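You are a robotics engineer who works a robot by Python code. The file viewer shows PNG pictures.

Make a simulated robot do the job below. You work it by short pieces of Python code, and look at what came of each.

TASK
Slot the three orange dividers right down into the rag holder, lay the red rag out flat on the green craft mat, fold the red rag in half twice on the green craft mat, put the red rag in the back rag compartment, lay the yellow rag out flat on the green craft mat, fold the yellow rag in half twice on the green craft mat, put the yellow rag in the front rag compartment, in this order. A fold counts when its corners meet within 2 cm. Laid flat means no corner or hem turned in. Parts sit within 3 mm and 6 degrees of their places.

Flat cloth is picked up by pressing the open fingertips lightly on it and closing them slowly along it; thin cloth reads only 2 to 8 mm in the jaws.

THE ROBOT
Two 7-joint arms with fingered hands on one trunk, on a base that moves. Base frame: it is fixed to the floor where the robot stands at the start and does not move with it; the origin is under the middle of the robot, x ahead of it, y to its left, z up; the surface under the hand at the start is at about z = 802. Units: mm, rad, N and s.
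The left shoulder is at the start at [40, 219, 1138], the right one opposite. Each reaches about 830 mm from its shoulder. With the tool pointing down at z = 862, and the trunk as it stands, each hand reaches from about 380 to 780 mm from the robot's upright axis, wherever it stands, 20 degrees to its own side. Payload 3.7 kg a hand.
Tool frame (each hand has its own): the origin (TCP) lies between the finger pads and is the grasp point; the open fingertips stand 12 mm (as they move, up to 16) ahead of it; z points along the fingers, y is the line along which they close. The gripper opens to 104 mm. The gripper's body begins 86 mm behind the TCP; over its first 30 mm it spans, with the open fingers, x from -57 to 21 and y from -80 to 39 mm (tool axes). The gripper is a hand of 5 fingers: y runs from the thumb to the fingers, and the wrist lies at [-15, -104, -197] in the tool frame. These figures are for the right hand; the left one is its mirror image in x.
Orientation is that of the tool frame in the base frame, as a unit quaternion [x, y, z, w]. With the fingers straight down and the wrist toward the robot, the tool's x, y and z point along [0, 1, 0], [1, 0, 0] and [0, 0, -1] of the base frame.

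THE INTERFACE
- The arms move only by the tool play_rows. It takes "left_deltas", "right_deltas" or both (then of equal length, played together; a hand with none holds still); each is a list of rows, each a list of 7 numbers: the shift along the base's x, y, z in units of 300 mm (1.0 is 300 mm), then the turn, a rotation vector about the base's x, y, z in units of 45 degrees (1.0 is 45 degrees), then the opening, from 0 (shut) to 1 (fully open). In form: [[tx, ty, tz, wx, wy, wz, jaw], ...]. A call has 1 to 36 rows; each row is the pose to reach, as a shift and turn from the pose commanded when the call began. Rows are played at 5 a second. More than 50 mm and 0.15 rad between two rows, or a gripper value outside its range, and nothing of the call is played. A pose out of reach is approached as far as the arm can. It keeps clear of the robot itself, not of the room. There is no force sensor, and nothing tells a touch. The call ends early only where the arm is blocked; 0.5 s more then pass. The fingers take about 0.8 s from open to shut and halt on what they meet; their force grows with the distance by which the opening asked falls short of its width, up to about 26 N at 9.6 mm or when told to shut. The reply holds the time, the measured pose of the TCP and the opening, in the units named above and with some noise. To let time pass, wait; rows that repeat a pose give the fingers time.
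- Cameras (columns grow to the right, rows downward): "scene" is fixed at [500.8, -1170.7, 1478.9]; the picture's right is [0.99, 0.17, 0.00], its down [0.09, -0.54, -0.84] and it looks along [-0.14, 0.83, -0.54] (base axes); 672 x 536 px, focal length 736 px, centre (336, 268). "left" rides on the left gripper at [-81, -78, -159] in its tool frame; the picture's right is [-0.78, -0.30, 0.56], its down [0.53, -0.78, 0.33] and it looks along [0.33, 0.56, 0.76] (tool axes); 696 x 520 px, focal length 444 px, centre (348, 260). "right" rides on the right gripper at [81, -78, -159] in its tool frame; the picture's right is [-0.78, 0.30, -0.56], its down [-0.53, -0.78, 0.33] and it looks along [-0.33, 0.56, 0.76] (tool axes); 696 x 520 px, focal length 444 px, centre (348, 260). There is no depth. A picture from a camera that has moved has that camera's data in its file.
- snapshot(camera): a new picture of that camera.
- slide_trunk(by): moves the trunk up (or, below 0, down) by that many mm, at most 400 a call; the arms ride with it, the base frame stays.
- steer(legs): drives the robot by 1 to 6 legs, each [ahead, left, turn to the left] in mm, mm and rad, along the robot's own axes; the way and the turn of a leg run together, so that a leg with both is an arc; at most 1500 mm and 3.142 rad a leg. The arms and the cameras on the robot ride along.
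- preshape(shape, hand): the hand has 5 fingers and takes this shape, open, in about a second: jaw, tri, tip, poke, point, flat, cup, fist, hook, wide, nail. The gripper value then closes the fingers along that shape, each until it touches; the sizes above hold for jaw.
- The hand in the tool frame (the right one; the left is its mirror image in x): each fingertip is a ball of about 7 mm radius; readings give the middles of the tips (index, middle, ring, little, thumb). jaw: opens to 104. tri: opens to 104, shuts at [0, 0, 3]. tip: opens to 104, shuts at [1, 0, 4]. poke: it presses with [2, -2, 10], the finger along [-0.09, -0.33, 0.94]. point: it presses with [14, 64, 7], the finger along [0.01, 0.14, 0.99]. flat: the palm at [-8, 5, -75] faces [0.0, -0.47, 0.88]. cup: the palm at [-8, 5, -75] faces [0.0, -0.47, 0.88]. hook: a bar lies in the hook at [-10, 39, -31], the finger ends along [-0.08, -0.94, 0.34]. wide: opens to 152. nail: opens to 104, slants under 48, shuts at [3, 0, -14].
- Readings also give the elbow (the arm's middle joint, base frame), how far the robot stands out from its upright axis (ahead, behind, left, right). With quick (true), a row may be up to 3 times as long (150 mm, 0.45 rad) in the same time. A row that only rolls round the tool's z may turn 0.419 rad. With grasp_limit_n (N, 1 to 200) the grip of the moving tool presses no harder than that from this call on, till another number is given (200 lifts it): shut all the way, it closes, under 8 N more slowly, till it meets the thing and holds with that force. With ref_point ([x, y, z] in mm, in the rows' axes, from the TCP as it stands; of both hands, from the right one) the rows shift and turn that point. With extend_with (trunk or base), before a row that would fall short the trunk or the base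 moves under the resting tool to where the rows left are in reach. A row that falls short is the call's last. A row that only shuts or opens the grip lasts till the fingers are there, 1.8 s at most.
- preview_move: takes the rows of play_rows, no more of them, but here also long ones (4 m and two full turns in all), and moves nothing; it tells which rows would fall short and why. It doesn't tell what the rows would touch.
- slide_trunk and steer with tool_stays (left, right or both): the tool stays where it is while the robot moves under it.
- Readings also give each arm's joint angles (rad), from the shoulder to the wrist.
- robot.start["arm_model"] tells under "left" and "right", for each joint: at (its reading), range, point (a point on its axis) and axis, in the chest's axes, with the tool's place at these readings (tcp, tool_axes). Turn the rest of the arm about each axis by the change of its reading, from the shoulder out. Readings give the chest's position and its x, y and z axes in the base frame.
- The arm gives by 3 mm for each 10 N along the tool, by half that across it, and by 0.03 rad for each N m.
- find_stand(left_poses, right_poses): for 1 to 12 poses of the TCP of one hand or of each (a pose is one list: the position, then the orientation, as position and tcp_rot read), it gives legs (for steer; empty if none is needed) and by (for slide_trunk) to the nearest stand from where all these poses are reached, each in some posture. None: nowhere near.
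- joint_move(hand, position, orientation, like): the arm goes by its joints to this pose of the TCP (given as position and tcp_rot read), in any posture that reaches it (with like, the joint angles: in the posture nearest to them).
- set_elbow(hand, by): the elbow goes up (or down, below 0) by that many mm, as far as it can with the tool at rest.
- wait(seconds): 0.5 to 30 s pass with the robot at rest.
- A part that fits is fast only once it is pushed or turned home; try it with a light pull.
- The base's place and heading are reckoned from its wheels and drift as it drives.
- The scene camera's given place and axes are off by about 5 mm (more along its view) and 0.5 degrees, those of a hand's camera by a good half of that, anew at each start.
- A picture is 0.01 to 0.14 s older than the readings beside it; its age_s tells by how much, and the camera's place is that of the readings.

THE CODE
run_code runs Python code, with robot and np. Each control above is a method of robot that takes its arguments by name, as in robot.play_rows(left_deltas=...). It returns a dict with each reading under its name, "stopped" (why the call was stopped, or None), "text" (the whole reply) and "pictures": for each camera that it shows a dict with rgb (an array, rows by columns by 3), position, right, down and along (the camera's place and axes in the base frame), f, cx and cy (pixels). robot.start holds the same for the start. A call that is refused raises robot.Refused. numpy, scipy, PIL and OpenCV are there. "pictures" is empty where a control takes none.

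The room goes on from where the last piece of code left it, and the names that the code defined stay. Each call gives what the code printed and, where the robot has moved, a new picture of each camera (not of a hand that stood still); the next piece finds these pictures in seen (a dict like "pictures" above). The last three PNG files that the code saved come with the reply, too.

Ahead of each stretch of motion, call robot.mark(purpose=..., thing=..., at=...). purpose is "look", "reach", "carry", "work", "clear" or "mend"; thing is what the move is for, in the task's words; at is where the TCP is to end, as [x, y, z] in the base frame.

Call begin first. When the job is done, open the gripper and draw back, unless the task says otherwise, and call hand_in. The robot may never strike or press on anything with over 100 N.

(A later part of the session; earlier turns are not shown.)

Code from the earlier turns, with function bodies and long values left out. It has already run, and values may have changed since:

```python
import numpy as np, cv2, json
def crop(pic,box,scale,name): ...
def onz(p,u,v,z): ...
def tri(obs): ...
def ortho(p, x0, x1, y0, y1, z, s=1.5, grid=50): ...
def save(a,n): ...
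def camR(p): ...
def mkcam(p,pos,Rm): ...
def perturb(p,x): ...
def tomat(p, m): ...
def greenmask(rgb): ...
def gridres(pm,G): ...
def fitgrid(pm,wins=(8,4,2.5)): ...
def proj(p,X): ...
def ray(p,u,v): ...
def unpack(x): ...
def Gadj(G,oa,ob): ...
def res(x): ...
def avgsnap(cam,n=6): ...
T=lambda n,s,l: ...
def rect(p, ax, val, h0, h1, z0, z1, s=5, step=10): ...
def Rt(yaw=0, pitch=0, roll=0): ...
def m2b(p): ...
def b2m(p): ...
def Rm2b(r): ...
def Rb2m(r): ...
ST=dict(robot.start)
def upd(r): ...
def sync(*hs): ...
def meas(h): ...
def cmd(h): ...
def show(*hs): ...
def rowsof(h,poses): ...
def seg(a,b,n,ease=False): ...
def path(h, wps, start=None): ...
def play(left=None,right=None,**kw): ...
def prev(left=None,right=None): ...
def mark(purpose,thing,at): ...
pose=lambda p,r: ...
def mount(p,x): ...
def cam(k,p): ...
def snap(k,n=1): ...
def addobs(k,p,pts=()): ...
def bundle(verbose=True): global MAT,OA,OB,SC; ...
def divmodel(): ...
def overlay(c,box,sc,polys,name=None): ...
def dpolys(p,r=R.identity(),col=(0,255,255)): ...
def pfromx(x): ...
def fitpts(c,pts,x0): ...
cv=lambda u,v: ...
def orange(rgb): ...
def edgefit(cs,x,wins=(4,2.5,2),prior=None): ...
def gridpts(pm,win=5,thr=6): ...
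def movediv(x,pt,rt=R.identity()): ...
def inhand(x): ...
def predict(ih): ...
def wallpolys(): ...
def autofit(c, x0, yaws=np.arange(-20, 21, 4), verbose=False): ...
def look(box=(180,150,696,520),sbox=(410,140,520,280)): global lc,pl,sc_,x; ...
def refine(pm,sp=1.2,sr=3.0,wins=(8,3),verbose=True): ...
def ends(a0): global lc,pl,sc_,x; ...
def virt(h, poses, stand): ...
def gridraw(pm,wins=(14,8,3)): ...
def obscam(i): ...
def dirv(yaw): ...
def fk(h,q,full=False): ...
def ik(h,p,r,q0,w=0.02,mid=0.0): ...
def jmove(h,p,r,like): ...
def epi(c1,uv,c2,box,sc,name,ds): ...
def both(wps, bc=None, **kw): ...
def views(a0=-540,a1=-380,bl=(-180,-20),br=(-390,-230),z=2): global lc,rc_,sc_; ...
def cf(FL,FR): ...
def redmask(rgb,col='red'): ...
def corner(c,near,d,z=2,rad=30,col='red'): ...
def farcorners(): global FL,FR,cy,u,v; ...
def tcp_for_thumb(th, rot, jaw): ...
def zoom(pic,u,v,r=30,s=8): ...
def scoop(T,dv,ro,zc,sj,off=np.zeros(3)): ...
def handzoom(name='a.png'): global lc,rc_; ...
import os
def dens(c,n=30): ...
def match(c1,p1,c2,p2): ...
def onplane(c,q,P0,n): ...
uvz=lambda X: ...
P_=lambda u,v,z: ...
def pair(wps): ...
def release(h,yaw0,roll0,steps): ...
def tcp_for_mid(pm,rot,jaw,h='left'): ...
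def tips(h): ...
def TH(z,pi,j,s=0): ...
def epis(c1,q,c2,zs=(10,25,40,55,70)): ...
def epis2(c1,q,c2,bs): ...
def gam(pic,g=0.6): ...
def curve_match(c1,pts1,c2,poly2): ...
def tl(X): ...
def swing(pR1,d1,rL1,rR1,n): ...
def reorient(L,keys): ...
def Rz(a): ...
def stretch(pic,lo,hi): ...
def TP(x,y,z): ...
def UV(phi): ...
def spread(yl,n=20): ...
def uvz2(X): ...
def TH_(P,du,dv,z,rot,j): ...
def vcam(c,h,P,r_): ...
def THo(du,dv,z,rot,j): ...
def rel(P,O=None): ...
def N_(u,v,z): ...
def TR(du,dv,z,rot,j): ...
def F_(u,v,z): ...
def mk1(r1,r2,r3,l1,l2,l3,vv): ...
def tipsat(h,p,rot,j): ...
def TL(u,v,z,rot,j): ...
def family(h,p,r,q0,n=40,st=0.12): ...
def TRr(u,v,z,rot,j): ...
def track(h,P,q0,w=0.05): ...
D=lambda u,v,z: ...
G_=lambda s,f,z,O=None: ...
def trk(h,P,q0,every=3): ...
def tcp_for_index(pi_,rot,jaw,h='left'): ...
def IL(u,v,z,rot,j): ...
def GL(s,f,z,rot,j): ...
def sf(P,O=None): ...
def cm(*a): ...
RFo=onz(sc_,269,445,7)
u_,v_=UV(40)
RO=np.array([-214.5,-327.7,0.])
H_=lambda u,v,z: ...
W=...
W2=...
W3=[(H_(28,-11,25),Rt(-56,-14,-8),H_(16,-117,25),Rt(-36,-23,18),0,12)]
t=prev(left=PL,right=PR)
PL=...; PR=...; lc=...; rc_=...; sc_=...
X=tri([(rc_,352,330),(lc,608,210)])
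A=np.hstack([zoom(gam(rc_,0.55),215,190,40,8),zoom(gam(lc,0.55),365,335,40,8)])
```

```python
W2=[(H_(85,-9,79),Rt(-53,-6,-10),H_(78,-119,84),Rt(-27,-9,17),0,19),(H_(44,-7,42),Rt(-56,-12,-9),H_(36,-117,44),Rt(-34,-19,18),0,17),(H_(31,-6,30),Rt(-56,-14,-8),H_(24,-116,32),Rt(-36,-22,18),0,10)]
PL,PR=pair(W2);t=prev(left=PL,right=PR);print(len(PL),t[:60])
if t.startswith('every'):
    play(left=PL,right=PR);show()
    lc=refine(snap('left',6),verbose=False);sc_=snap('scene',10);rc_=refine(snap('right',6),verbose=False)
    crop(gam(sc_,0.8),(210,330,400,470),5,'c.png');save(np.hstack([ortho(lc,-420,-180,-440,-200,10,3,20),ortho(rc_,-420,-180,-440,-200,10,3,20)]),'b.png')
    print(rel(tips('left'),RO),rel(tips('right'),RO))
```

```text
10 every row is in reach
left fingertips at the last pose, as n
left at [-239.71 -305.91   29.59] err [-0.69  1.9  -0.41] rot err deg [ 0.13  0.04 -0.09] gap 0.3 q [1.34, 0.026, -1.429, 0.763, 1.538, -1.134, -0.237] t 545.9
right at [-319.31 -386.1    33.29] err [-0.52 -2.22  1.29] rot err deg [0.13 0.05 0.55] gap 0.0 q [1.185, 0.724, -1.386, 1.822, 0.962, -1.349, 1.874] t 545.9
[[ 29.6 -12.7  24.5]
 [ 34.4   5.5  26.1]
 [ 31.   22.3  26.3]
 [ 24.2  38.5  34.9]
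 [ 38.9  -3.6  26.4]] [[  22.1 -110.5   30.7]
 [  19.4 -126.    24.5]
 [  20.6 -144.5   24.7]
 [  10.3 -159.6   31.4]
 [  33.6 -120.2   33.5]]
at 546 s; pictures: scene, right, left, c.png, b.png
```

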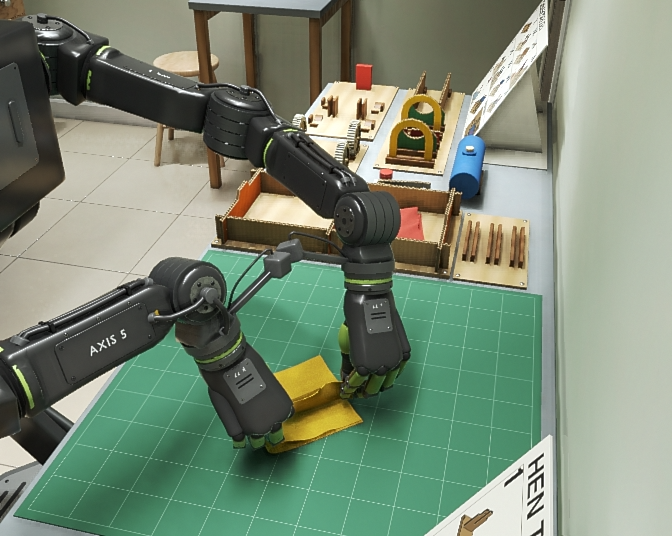

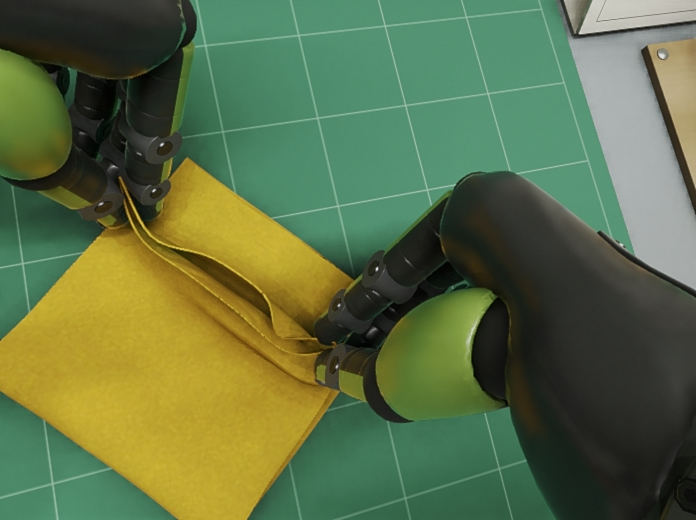

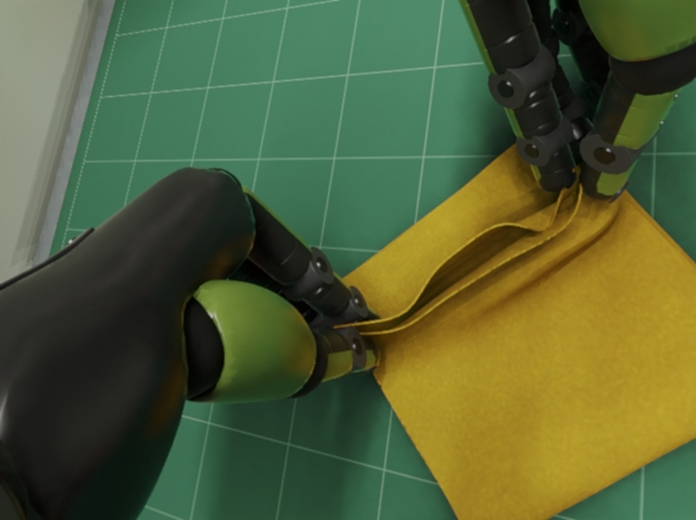

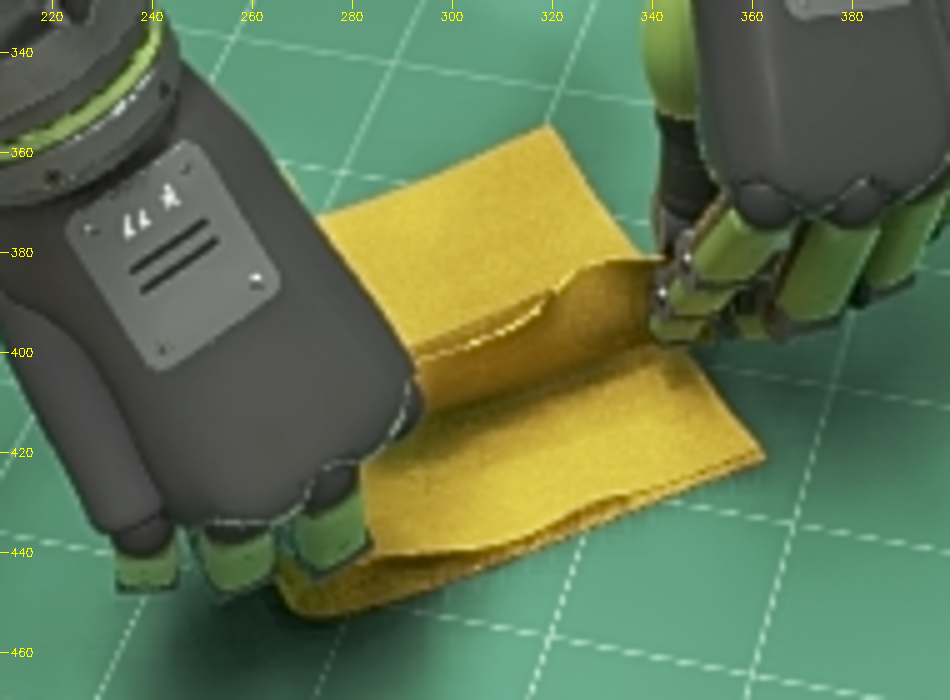

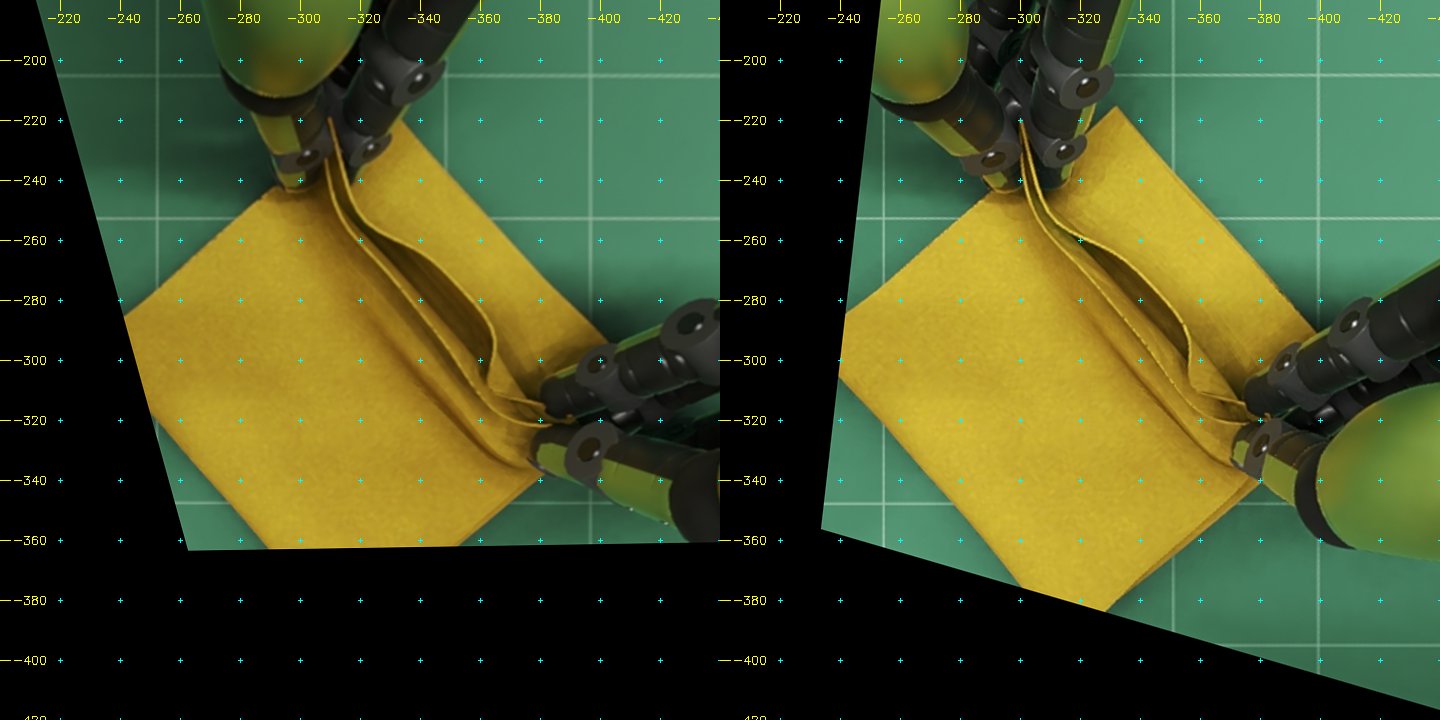

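```python
print('RO',rel(onz(sc_,363,421,1.5),RO),rel(onz(rc_,188,157,2),RO),'RF',rel(onz(sc_,266,449,5),RO))
H,e=cm(lc,[(370,333),(395,329),(420,312),(460,287),(500,264),(540,240),(570,218),(579,198)],rc_,[(122,185),(130,215),(140,237),(170,262),(210,292),(250,322),(285,350),(305,354),(325,350)]);print('outer hem',rel(H,RO),e)
H,e=cm(lc,[(345,326),(380,321),(410,308),(430,277),(460,248),(490,227),(520,226),(545,230),(558,205)],rc_,[(120,178),(130,200),(140,225),(160,244),(200,253),(240,275),(265,297),(272,320),(280,336),(312,339)]);print('inner hem',rel(H,RO),e)
X=tri([(lc,335,327),(rc_,120,177)]);print('tip',rel(X[0],RO),X[1])
print('far edge',rel([onz(lc,*q,8) for q in ((374,374),(400,420),(430,470),(456,515))],RO).tolist())
print('near edge',rel([onz(rc_,*q,12) for q in ((327,390),(300,435),(270,480),(246,515))],RO).tolist())
print('near edge bottom',rel([onz(rc_,*q,5) for q in ((338,395),(305,440),(280,475))],RO).tolist())
print('2nd fold',rel([onz(rc_,*q,12) for q in ((2,392),(60,432),(120,475),(178,518))],RO).tolist(), rel(onz(sc_,319.5,354.5,12),RO))
```

```text
RO [-4.8  0.3  1.5] [-4.6 -0.7  2. ] RF [   2.4 -129.6    5. ]
outer hem [[  35.1  -13.1   36.9]
 [  39.8  -23.2   39.4]
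 [  40.4  -35.5   42.8]
 [  40.6  -53.    41.6]
 [  40.5  -70.1   35.4]
 [  40.6  -87.4   31.6]
 [  39.3 -101.2   29.1]
 [  37.2 -105.1   40.1]] ['0.0', '0.2', '0.0', '0.2', '0.0', '0.2', '0.0', '0.2']
inner hem [[  28.6   -7.1   42.9]
 [  35.4  -21.    45.7]
 [  37.5  -33.4   45. ]
 [  30.9  -45.9   40.9]
 [  28.7  -61.3   43.5]
 [  28.6  -74.5   43.8]
 [  33.   -84.    37.1]
 [  37.3  -92.2   26. ]
 [  31.7 -102.1   24.8]] ['0.2', '0.2', '0.0', '0.0', '0.2', '0.0', '0.2', '0.0', '0.0']
tip [26.3 -3.1 42.7] [0.2, 0.2]
far edge [[45.7, 2.3, 8.0], [68.6, 2.3, 8.0], [91.7, 1.7, 8.0], [110.7, 1.5, 8.0]]
near edge [[44.0, -125.4, 12.0], [66.9, -127.4, 12.0], [89.5, -128.3, 12.0], [106.5, -128.7, 12.0]]
near edge bottom [[43.0, -132.2, 5.0], [68.3, -131.9, 5.0], [87.0, -131.9, 5.0]]
2nd fold [[125.1, -14.8, 12.0], [124.0, -44.2, 12.0], [123.4, -75.2, 12.0], [123.2, -105.8, 12.0]] [127.1   1.6  12. ]
at 546 s; pictures: none, as the robot has not moved
```

```python
W3=[(H_(22,-6,25),Rt(-56,-14,-8),H_(18,-118,26),Rt(-36,-22,18),0,5)]
PL,PR=pair(W3);t=prev(left=PL,right=PR);print(len(PL),t[:60])
if t.startswith('every'):
    play(left=PL,right=PR);show()
    lc=refine(snap('left',6),verbose=False);sc_=snap('scene',10);rc_=refine(snap('right',6),verbose=False)
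    crop(gam(sc_,0.8),(240,340,400,470),6,'c.png');save(np.hstack([ortho(lc,-420,-180,-440,-200,10,3,20),ortho(rc_,-420,-180,-440,-200,10,3,20)]),'b.png')
    print(rel(tips('left'),RO),rel(tips('right'),RO))
```

```text
3 every row is in reach
left fingertips at the last pose, as n
left at [-235.02 -312.38   25.59] err [-1.78  2.32  0.59] rot err deg [ 0.03 -0.   -0.08] gap 0.3 q [1.339, -0.023, -1.421, 0.675, 1.543, -1.133, -0.279] t 547.0
right at [-317.22 -391.36   25.69] err [-0.76 -1.6  -0.31] rot err deg [0.13 0.05 0.55] gap 0.0 q [1.173, 0.731, -1.388, 1.808, 0.956, -1.33, 1.861] t 547.0
[[ 21.6 -13.2  20.5]
 [ 26.4   4.9  22.1]
 [ 23.   21.8  22.3]
 [ 16.2  37.9  30.9]
 [ 30.9  -4.2  22.4]] [[  16.7 -112.3   23.1]
 [  14.  -127.8   16.9]
 [  15.2 -146.3   17.1]
 [   4.9 -161.4   23.8]
 [  28.8 -121.6   25.9]]
at 547 s; pictures: scene, right, left, c.png, b.png
```

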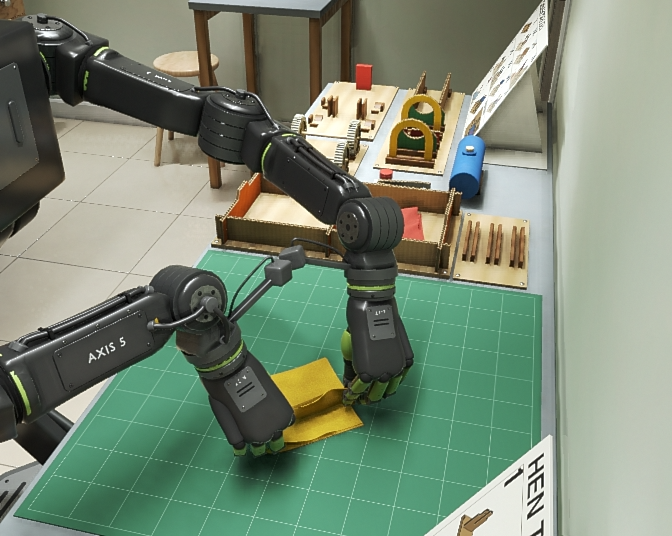

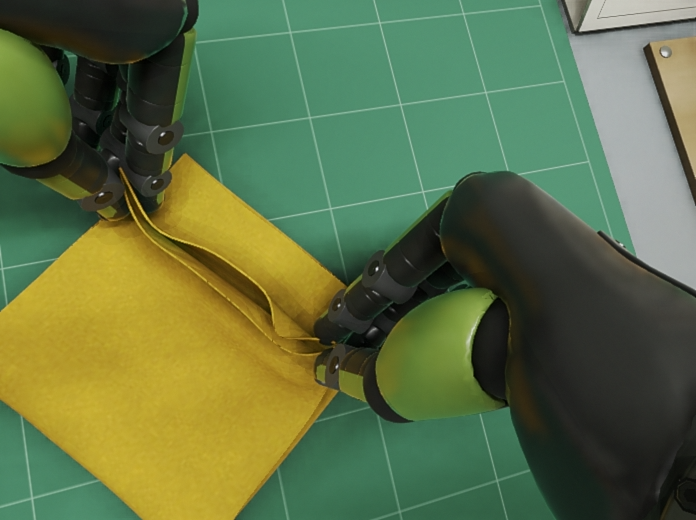

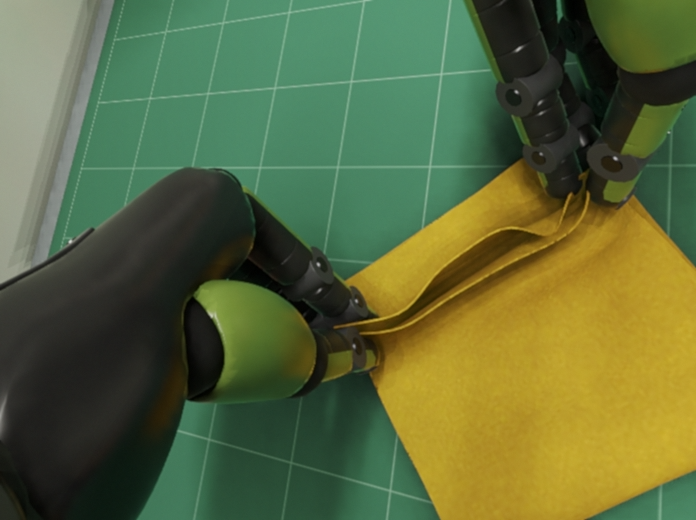

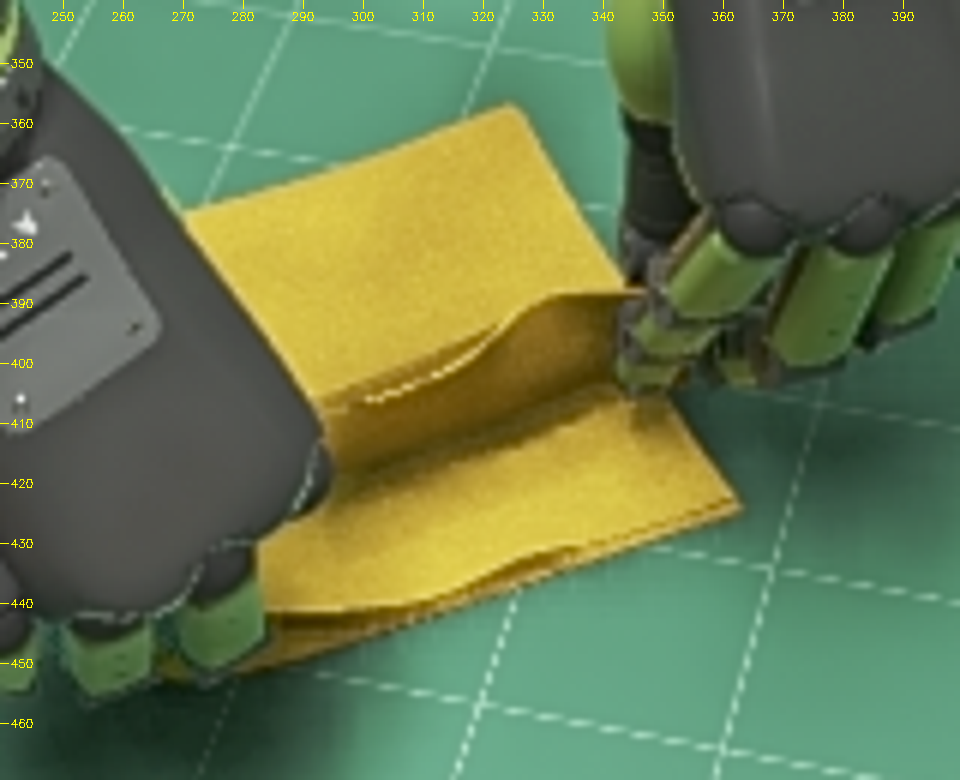

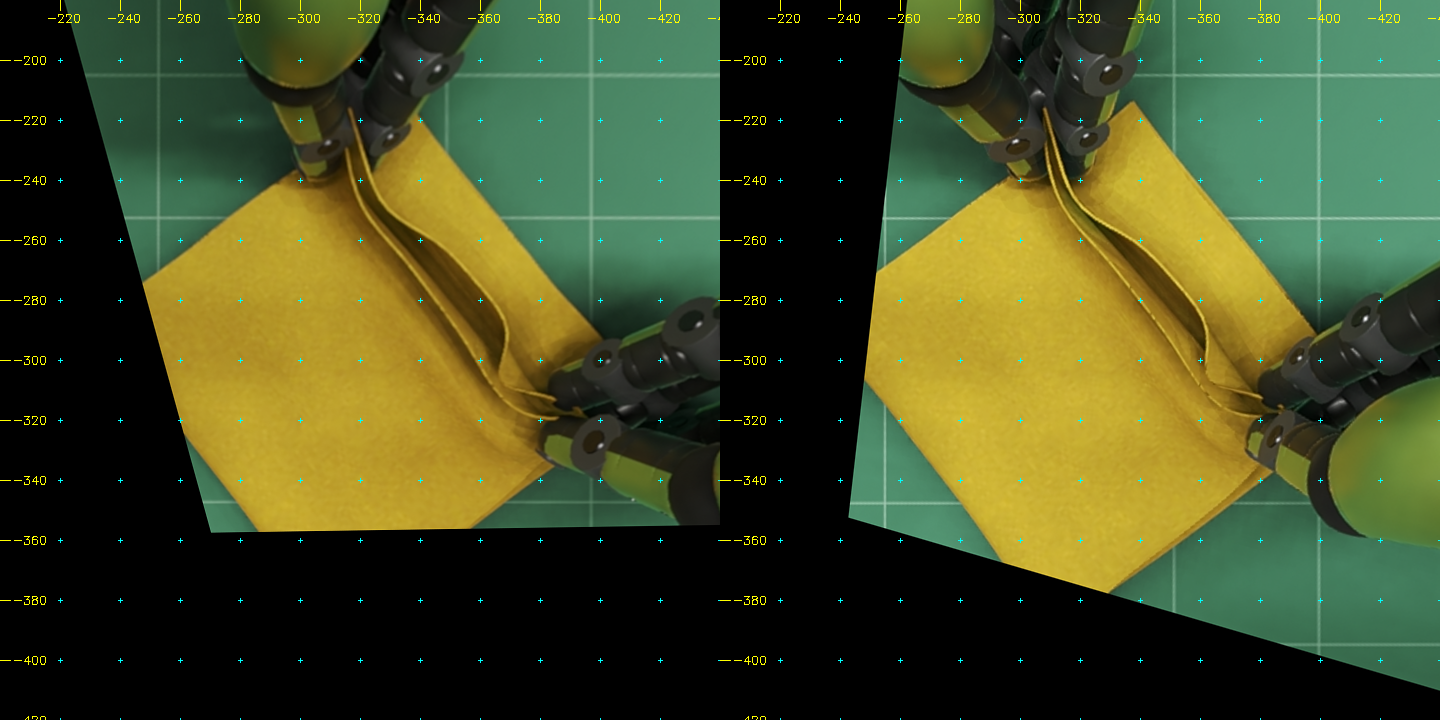

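```python
def rel2(h,steps):
    p,r_=cmd(h); th=p+r_.apply([0,-8,2.5]); out=[]
    for df,dv,z,yw,pi,ro,j in steps:
        rot=Rt(yw,pi,ro); t=th-df*u_+dv*v_; t[2]=z
        out.append((tcp_for_thumb(t,rot,j),rot,j))
    print(h,rel(th,RO)); return out
PL=rel2('left',[(0,0,23,-56,-9,-8,.08),(2,0,21,-56,-3,-8,.18),(7,-1,19,-56,3,-8,.27),(13,-1,17.5,-56,8,-8,.33),(19,-1,17,-56,11,-8,.35),(24,0,18,-56,12,-8,.35),(25,0,34,-56,12,-8,.35),(16,0,62,-56,12,-8,.35)])
PR=rel2('right',[(0,0,26,-36,-17,18,.08),(2,0,24.5,-36,-10,17,.18),(6,1,23,-36,-3,16,.27),(11,2,21.5,-36,4,15,.33),(16,2,21,-36,8,14,.35),(20,2,22,-36,10,14,.35),(21,1,37,-36,10,14,.35),(14,-8,64,-33,10,12,.35)])
for h,P in (('right',PR),('left',PL)): print([tipsat(h,p,r_,j)[:,2].min().round() for p,r_,j in P])
t=prev(left=PL,right=PR);print(t[:60])
if t.startswith('every'):
    mark('clear','yellow rag',PL[-1][0]);play(left=PL,right=PR);show()
    lc=refine(snap('left',6),verbose=False);sc_=snap('scene',10);rc_=refine(snap('right',6),verbose=False)
    crop(gam(sc_,0.8),(230,340,400,470),6,'c.png');save(np.hstack([ortho(lc,-420,-180,-440,-200,10,3,20),ortho(rc_,-420,-180,-440,-200,10,3,20)]),'b.png')
```

```text
left [30.4 -5.5 24.5]
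right [  26.2 -119.3   26.8]
[np.float64(13.0), np.float64(13.0), np.float64(16.0), np.float64(20.0), np.float64(21.0), np.float64(22.0), np.float64(37.0), np.float64(64.0)]
[np.float64(16.0), np.float64(16.0), np.float64(18.0), np.float64(17.0), np.float64(17.0), np.float64(18.0), np.float64(34.0), np.float64(62.0)]
every row is in reach
left fingertips at the last pose, as n
left at [-213.42 -340.07   71.39] err [0.17 0.78 1.52] rot err deg [0.26 0.19 0.1 ] gap 34.7 q [1.25, 0.204, -1.311, 1.049, 1.545, -0.763, -0.276] t 549.1
right at [-298.71 -417.97   72.19] err [ 0.15 -3.59  1.23] rot err deg [0.28 0.42 0.39] gap 36.1 q [1.276, 0.696, -1.557, 2.018, 0.454, -1.599, 1.955] t 549.1
at 549 s; pictures: scene, right, left, c.png, b.png
```

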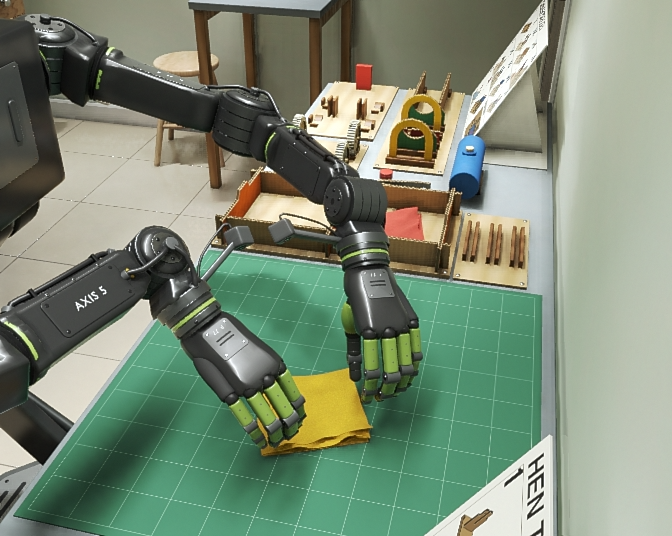

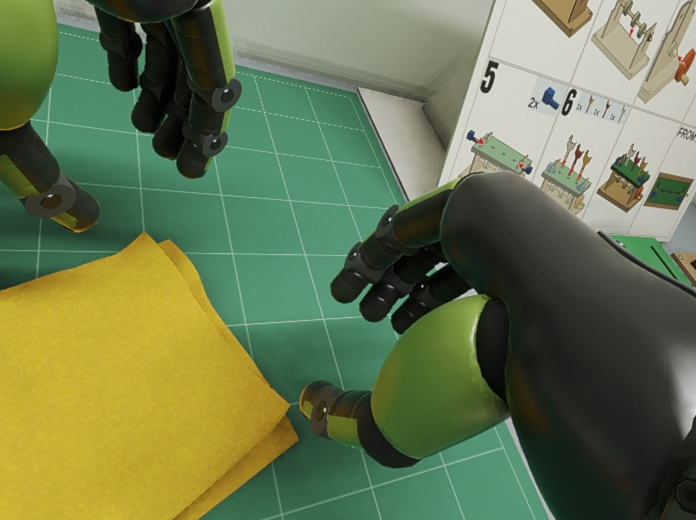

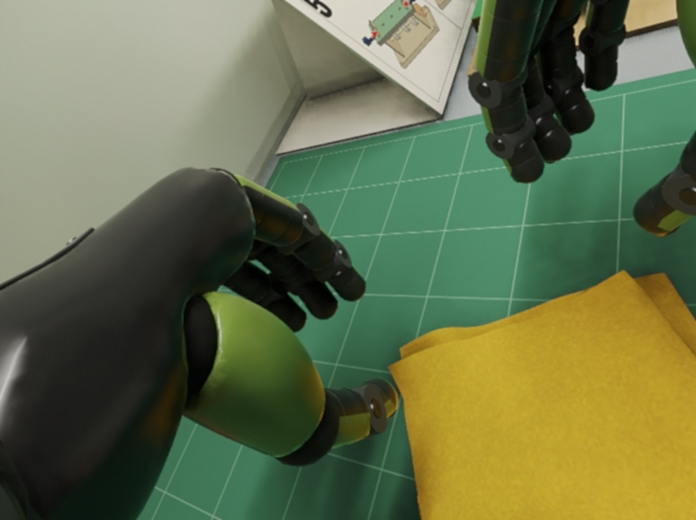

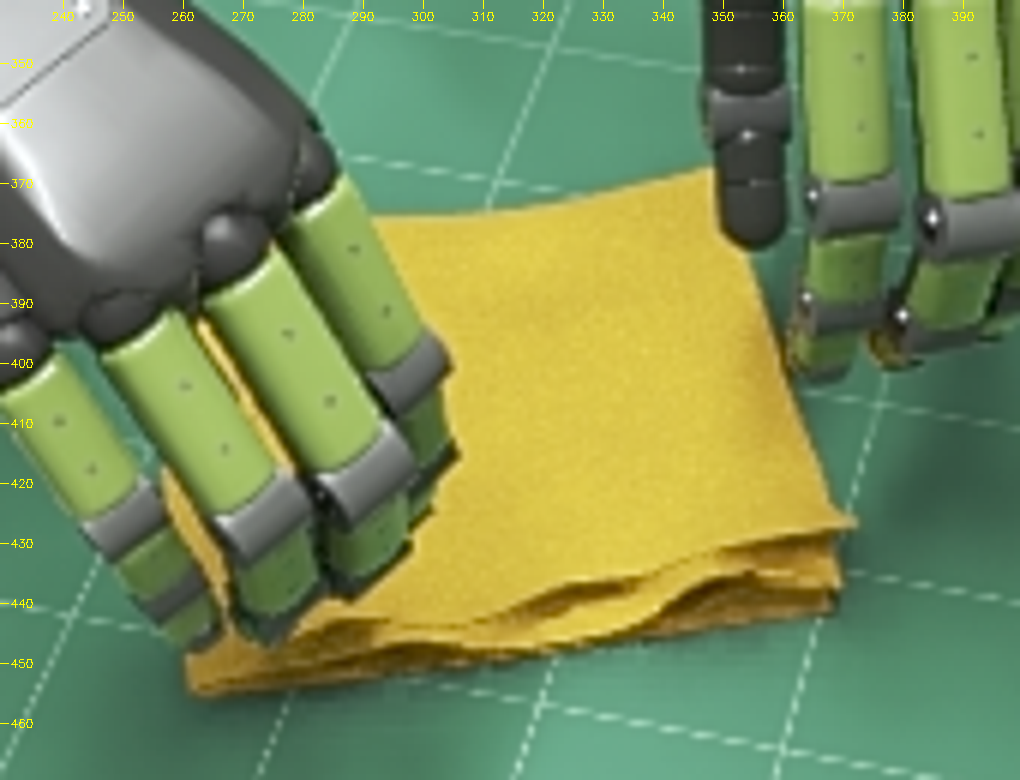

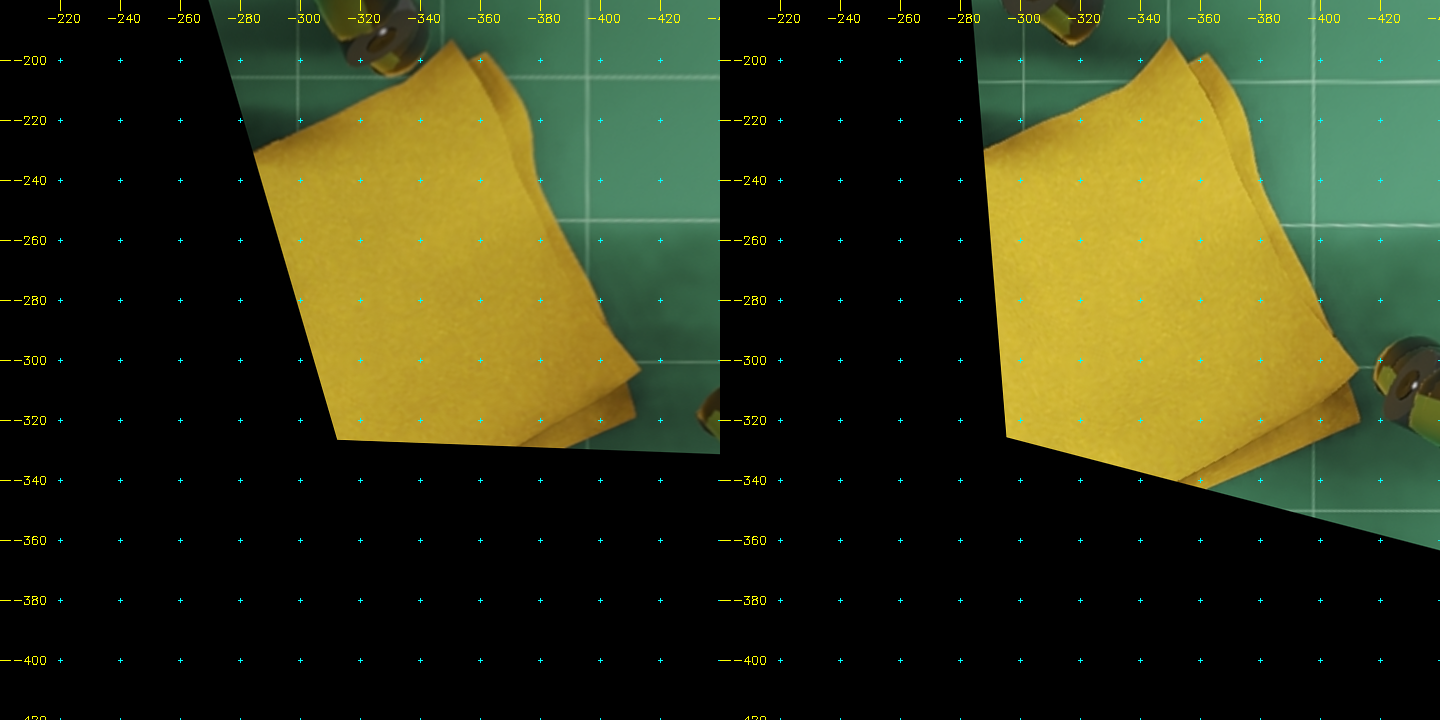

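```python
lc=refine(snap('left',8),verbose=False);rc_=refine(snap('right',8),verbose=False);sc_=snap('scene',20)
A=np.hstack([zoom(gam(lc,0.7),405,358,28,10),zoom(gam(rc_,0.7),158,245,28,10),zoom(gam(sc_,0.7),362,433,14,20)])
os.remove('t.png');save(A,'a.png')
P={}
for nm,o in (('c4',[(lc,388,367),(rc_,144,231.5),(sc_,372.5,426.5)]),('c3',[(lc,399,348),(rc_,169,239),(sc_,369.7,437)]),('ftop',[(lc,625,270),(rc_,290.5,405)]),('fbot',[(lc,664,273),(rc_,299,439),(sc_,261,455)])):
    X=tri(o);P[nm]=X[0];print(nm,X[0],X[1])
P['c1']=onz(sc_,369,441.3,1.5);print('c1',P['c1'])
for a_,b_ in (('c4','c3'),('c4','c1'),('c3','c1'),('ftop','fbot')): print(a_,b_,np.linalg.norm(P[a_]-P[b_]).round(1))
```

```text
c4 [-195.7 -349.3   13.2] [0.1, 0.1, 0.0]
c3 [-196.4 -362.8    8.3] [0.2, 0.3, 0.1]
ftop [-304.  -412.1   12.3] [0.3, 0.3]
fbot [-319.1 -417.1    1.8] [0.3, 0.3, 0.2]
c1 [-196.86 -363.53    1.5 ]
c4 c3 14.4
c4 c1 18.5
c3 c1 6.9
ftop fbot 19.1
at 549 s; pictures: a.png
```

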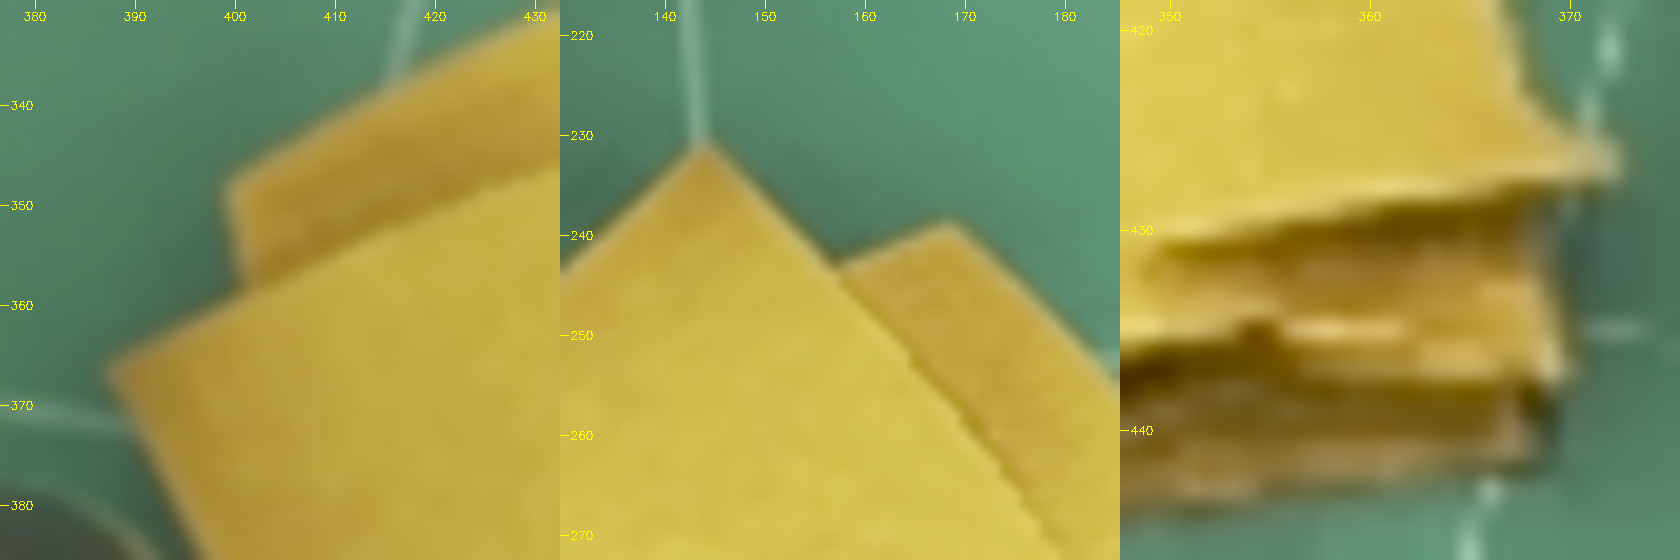

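```python
u_,v_=UV(24);C1=np.array([-197,-363.5,0.])
H,e=cm(rc_,[(135,240),(122,251),(105,258),(80,265),(50,274),(20,283),(3,288)],lc,[(388,367),(394,380),(401,398),(407,425),(412,452),(415,480),(421,518)]);print('far edge',rel(H,C1),e)
H,e=cm(lc,[(405,357),(430,347),(460,338),(495,329),(520,315),(560,298),(595,285),(612,276)],rc_,[(144,231.5),(158,246),(175,265),(190,290),(205,316),(228,340),(250,370),(270,388),(290.5,405)]);print('end hem top',rel(H,C1),e)
print({k:rel(v,C1).tolist() for k,v in P.items()})
print('2nd fold',rel([onz(sc_,*q,14) for q in ((348,367.5),(330,372),(310,375),(293,375.5))],C1))
print(rel(tips('left'),C1),rel(tips('right'),C1))
```

```text
far edge [[16.9  7.1  7.5]
 [23.3  7.6 -0.5]
 [33.4  6.   0.8]
 [47.4  2.8  6.6]
 [61.7  1.6  8.9]
 [74.3  1.6  9.2]
 [81.1  0.8 10.8]] ['0.0', '0.0', '0.2', '0.0', '0.0', '0.0', '0.0']
end hem top [[  14.7   -6.6   21.7]
 [   8.4  -18.3   13. ]
 [  11.2  -35.9   17.8]
 [  12.9  -53.9   19.3]
 [  19.   -68.    35.1]
 [  17.3  -85.9   35.7]
 [   9.9 -101.8   25.1]
 [   3.5 -110.8   17.3]] ['0.0', '0.0', '0.0', '0.0', '0.0', '0.0', '0.0', '0.0']
{'c4': [12.4, 7.0, 13.2], 'c3': [0.4, 0.8, 8.3], 'ftop': [-0.9, -117.5, 12.3], 'fbot': [0.7, -133.3, 1.8], 'c1': [-0.1, 0.1, 1.5]}
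2nd fold [[126.   -1.4  14. ]
 [121.2 -27.3  14. ]
 [119.9 -55.   14. ]
 [122.9 -77.7  14. ]]
[[ 2.3 -7.5 73.6]
 [ 5.1  9.5 70.7]
 [ 6.8 25.6 72.8]
 [10.4 42.6 82.6]
 [52.2 -9.9 63.7]] [[ -25.7  -95.4   73.9]
 [ -35.5 -109.    70.1]
 [ -45.8 -123.2   70.7]
 [ -53.7 -137.3   79.3]
 [  13.2 -128.5   64.7]]
at 549 s; pictures: none, as the robot has not moved
```

```python
offL=np.array([0.5,-1.0,-0.6])
def KL(u,v,z,rot,j): p,r_,j=TH_(C1,u,v,z,rot,j); return (p+offL,r_,j)
rP=Rt(-56,14,-6)
L=path('left',[(*KL(19,2,28,rP,0.3),18),(*KL(18,2,18,rP,0.3),6),(*KL(16.5,2,13.8,rP,0.3),3,2)])
L+=[L[-1]]+path('left',[(*KL(16.5,2,24,rP,0.3),6),(*KL(60,-22,52,Rt(-58,16,-4),0.28),22)],L[-1])
t=prev(left=L);print(len(L),t[:100])
if t.startswith('every'):
    mark('work','yellow rag',L[5][0]);play(left=L);show('left')
    lc=refine(snap('left',8),verbose=False);rc_=refine(snap('right',8),verbose=False);sc_=snap('scene',20)
    A=np.hstack([zoom(gam(lc,0.7),*np.round(proj(lc,C1+[0,7,8])).astype(int),28,10),zoom(gam(rc_,0.7),158,245,28,10),zoom(gam(sc_,0.7),362,433,14,20)])
    os.remove('t.png');save(A,'a.png')
```

```text
13 every row is in reach
left fingertips at the last pose, as now bent (base frame): [[418.0, -519.0, 8
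left at [-230.26 -338.8    60.79] err [-0.53 -2.45  0.78] rot err deg [0.24 0.11 0.38] gap 30.5 q [1.22, 0.286, -1.365, 1.229, 1.426, -0.644, -0.178] t 552.6
at 553 s; pictures: scene, left, a.png
```

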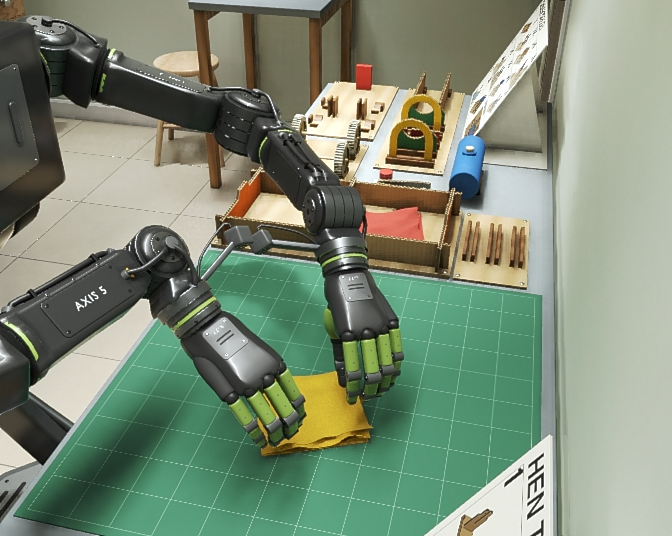

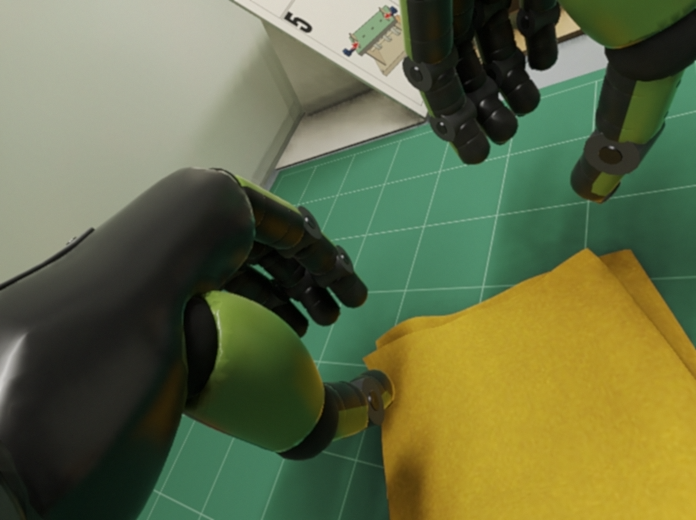

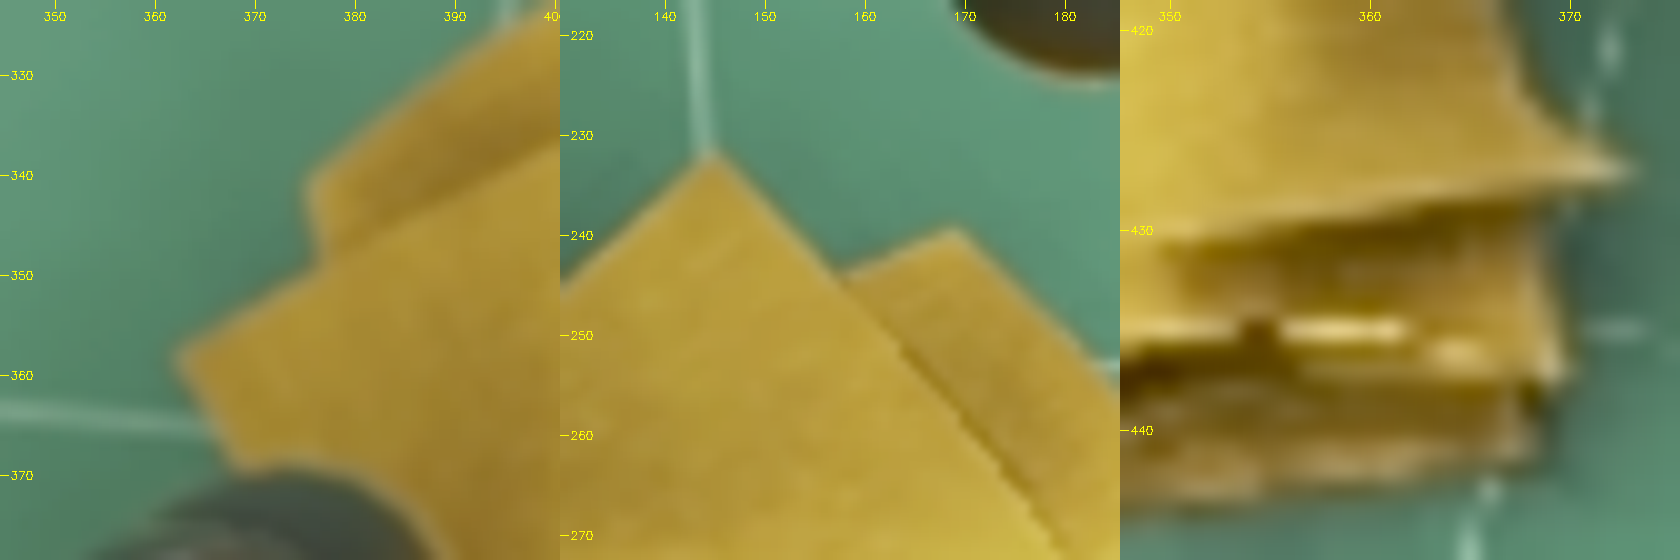

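```python
K_=lambda u,v,z:C1+u*u_+v*v_+np.array([0,0,z])
rK=Rt(-66,22,0)
PLa=path('left',[(*KL(120,-55,42,Rt(-64,20,-1),0.26),25),(*KL(148,-64,20,rK,0.25),16)])
PRa=path('right',[(np.array([-370,-425,85.]),Rt(-15,10,6),0.35,25),(np.array([-440,-400,75.]),Rt(2,10,0),0.35,25)])
t=prev(left=PLa,right=PRa);print(len(PLa),len(PRa),t[:100])
car=[(K_(118,-64,14),rK,0,40),(K_(100,-64,70),Rt(-66,14,0),0,40),(K_(95,-64,150),Rt(-68,8,0),0,40),(np.array([-400,-80,200.]),Rt(-80,8,0),0,60),(np.array([-443,30,200.]),Rt(-88,10,0),0,60),(np.array([-443,100,150.]),Rt(-90,14,0),0,60),(np.array([-443,150,90.]),Rt(-90,14,0),0,60),(np.array([-443,184,47.]),Rt(-90,8,0),0,60)]
Pc=path('left',car,PLa[-1]);print(len(PLa+Pc),prev(left=PLa+Pc,right=PRa)[:400]);trk('left',PLa+Pc,ST['left_joint angles'],2)
```

```text
6 6 every row is in reach
left fingertips at the last pose, as now bent (base frame): [[341.0, -447.0, 8
24 every row is in reach
left fingertips at the last pose, as now bent (base frame): [[230.0, 19.0, 849.0], [247.0, 17.0, 849.0], [263.0, 17.0, 853.0], [278.0, 15.0, 865.0], [239.0, 62.0, 844.0]]
right fingertips at the last pose, as now bent (base frame): [[223.0, -539.0, 879.0], [223.0, -556.0, 879.0], [222.0, -573.0, 883.0], [221.0, -587.0, 895.0], [173.0, -543.0, 871.0]]
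   0 [ 1.18  0.37 -1.37  1.34  1.41 -0.61 -0.19] 0.0 [-491.   55.  228.]
   2 [ 1.12  0.52 -1.37  1.55  1.38 -0.55 -0.21] 0.0 [-514.  100.  219.]
   4 [ 1.08  0.58 -1.37  1.61  1.4  -0.5  -0.28] 0.0 [-528.  117.  210.]
   6 [ 1.03  0.57 -1.38  1.57  1.43 -0.46 -0.36] 0.0 [-532.  114.  199.]
   8 [ 1.21  0.49 -1.39  1.58  1.36 -0.69 -0.13] 0.0 [-501.   92.  240.]
   10 [ 1.34  0.45 -1.37  1.57  1.44 -0.85 -0.11] 0.0 [-486.   81.  275.]
   12 [ 1.39  0.58 -1.32  1.68  1.56 -0.96 -0.18] 0.0 [-499.  116.  294.]
   14 [ 1.36  0.86 -1.23  1.86  1.76 -1.05 -0.38] 0.0 [-553.  188.  299.]
   16 [ 1.33  1.13 -1.13  1.94  2.   -1.17 -0.64] 0.0 [-622.  240.  310.]
   18 [ 1.25  1.41 -1.08  1.85  2.29 -1.36 -1.11] 0.0 [-702.  272.  325.]
   20 [ 1.12  1.46 -1.15  1.62  2.41 -1.44 -1.49] 0.0 [-720.  275.  323.]
   22 [ 1.03  1.44 -1.21  1.42  2.42 -1.47 -1.73] 0.0 [-715.  273.  313.]
   23 [ 0.99  1.41 -1.25  1.32  2.33 -1.44 -1.82] 0.0 [-708.  271.  305.]
at 553 s; pictures: scene
```

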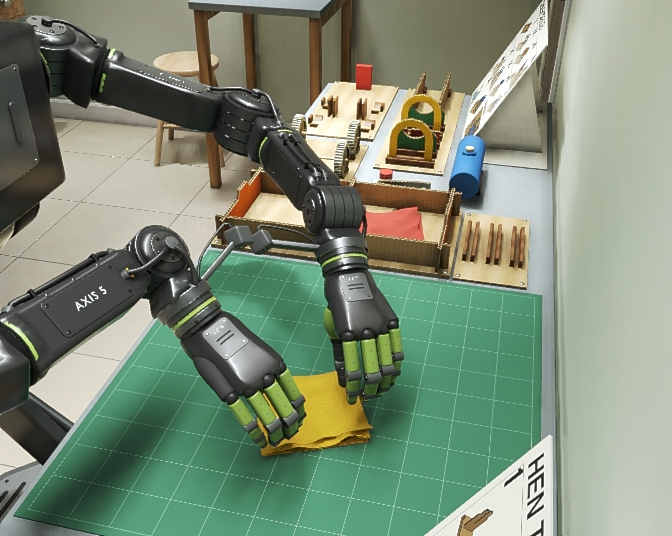

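```python
mark('reach','yellow rag',K_(118,-64,14));play(left=PLa,right=PRa);show()
lc=refine(snap('left',8),verbose=False);rc_=refine(snap('right',8),verbose=False);sc_=snap('scene',16)
crop(gam(sc_,0.8),(235,340,395,470),6,'c.png');crop(gam(lc,0.7),(230,200,630,460),2.5,'a.png');crop(gam(rc_,0.7),(60,130,400,400),3,'b.png');print(rel(tips('left'),C1))
```

```text
left at [-308.41 -271.79   27.59] err [-0.79  0.47 -1.99] rot err deg [0.46 0.1  0.05] gap 27.4 q [1.049, 0.611, -1.381, 1.62, 1.433, -0.471, -0.342] t 554.3
right at [-440.3  -400.26   75.49] err [-0.3  -0.26  0.49] rot err deg [-0.07  0.34  0.03] gap 36.1 q [1.286, 0.876, -1.707, 2.508, 0.363, -1.562, 1.641] t 554.3
[[108.5 -70.7  31.6]
 [108.9 -53.8  31. ]
 [109.4 -36.9  35.2]
 [111.8 -22.6  46.7]
 [147.9 -65.3  16.8]]
at 554 s; pictures: scene, right, left, c.png, a.png, b.png
```

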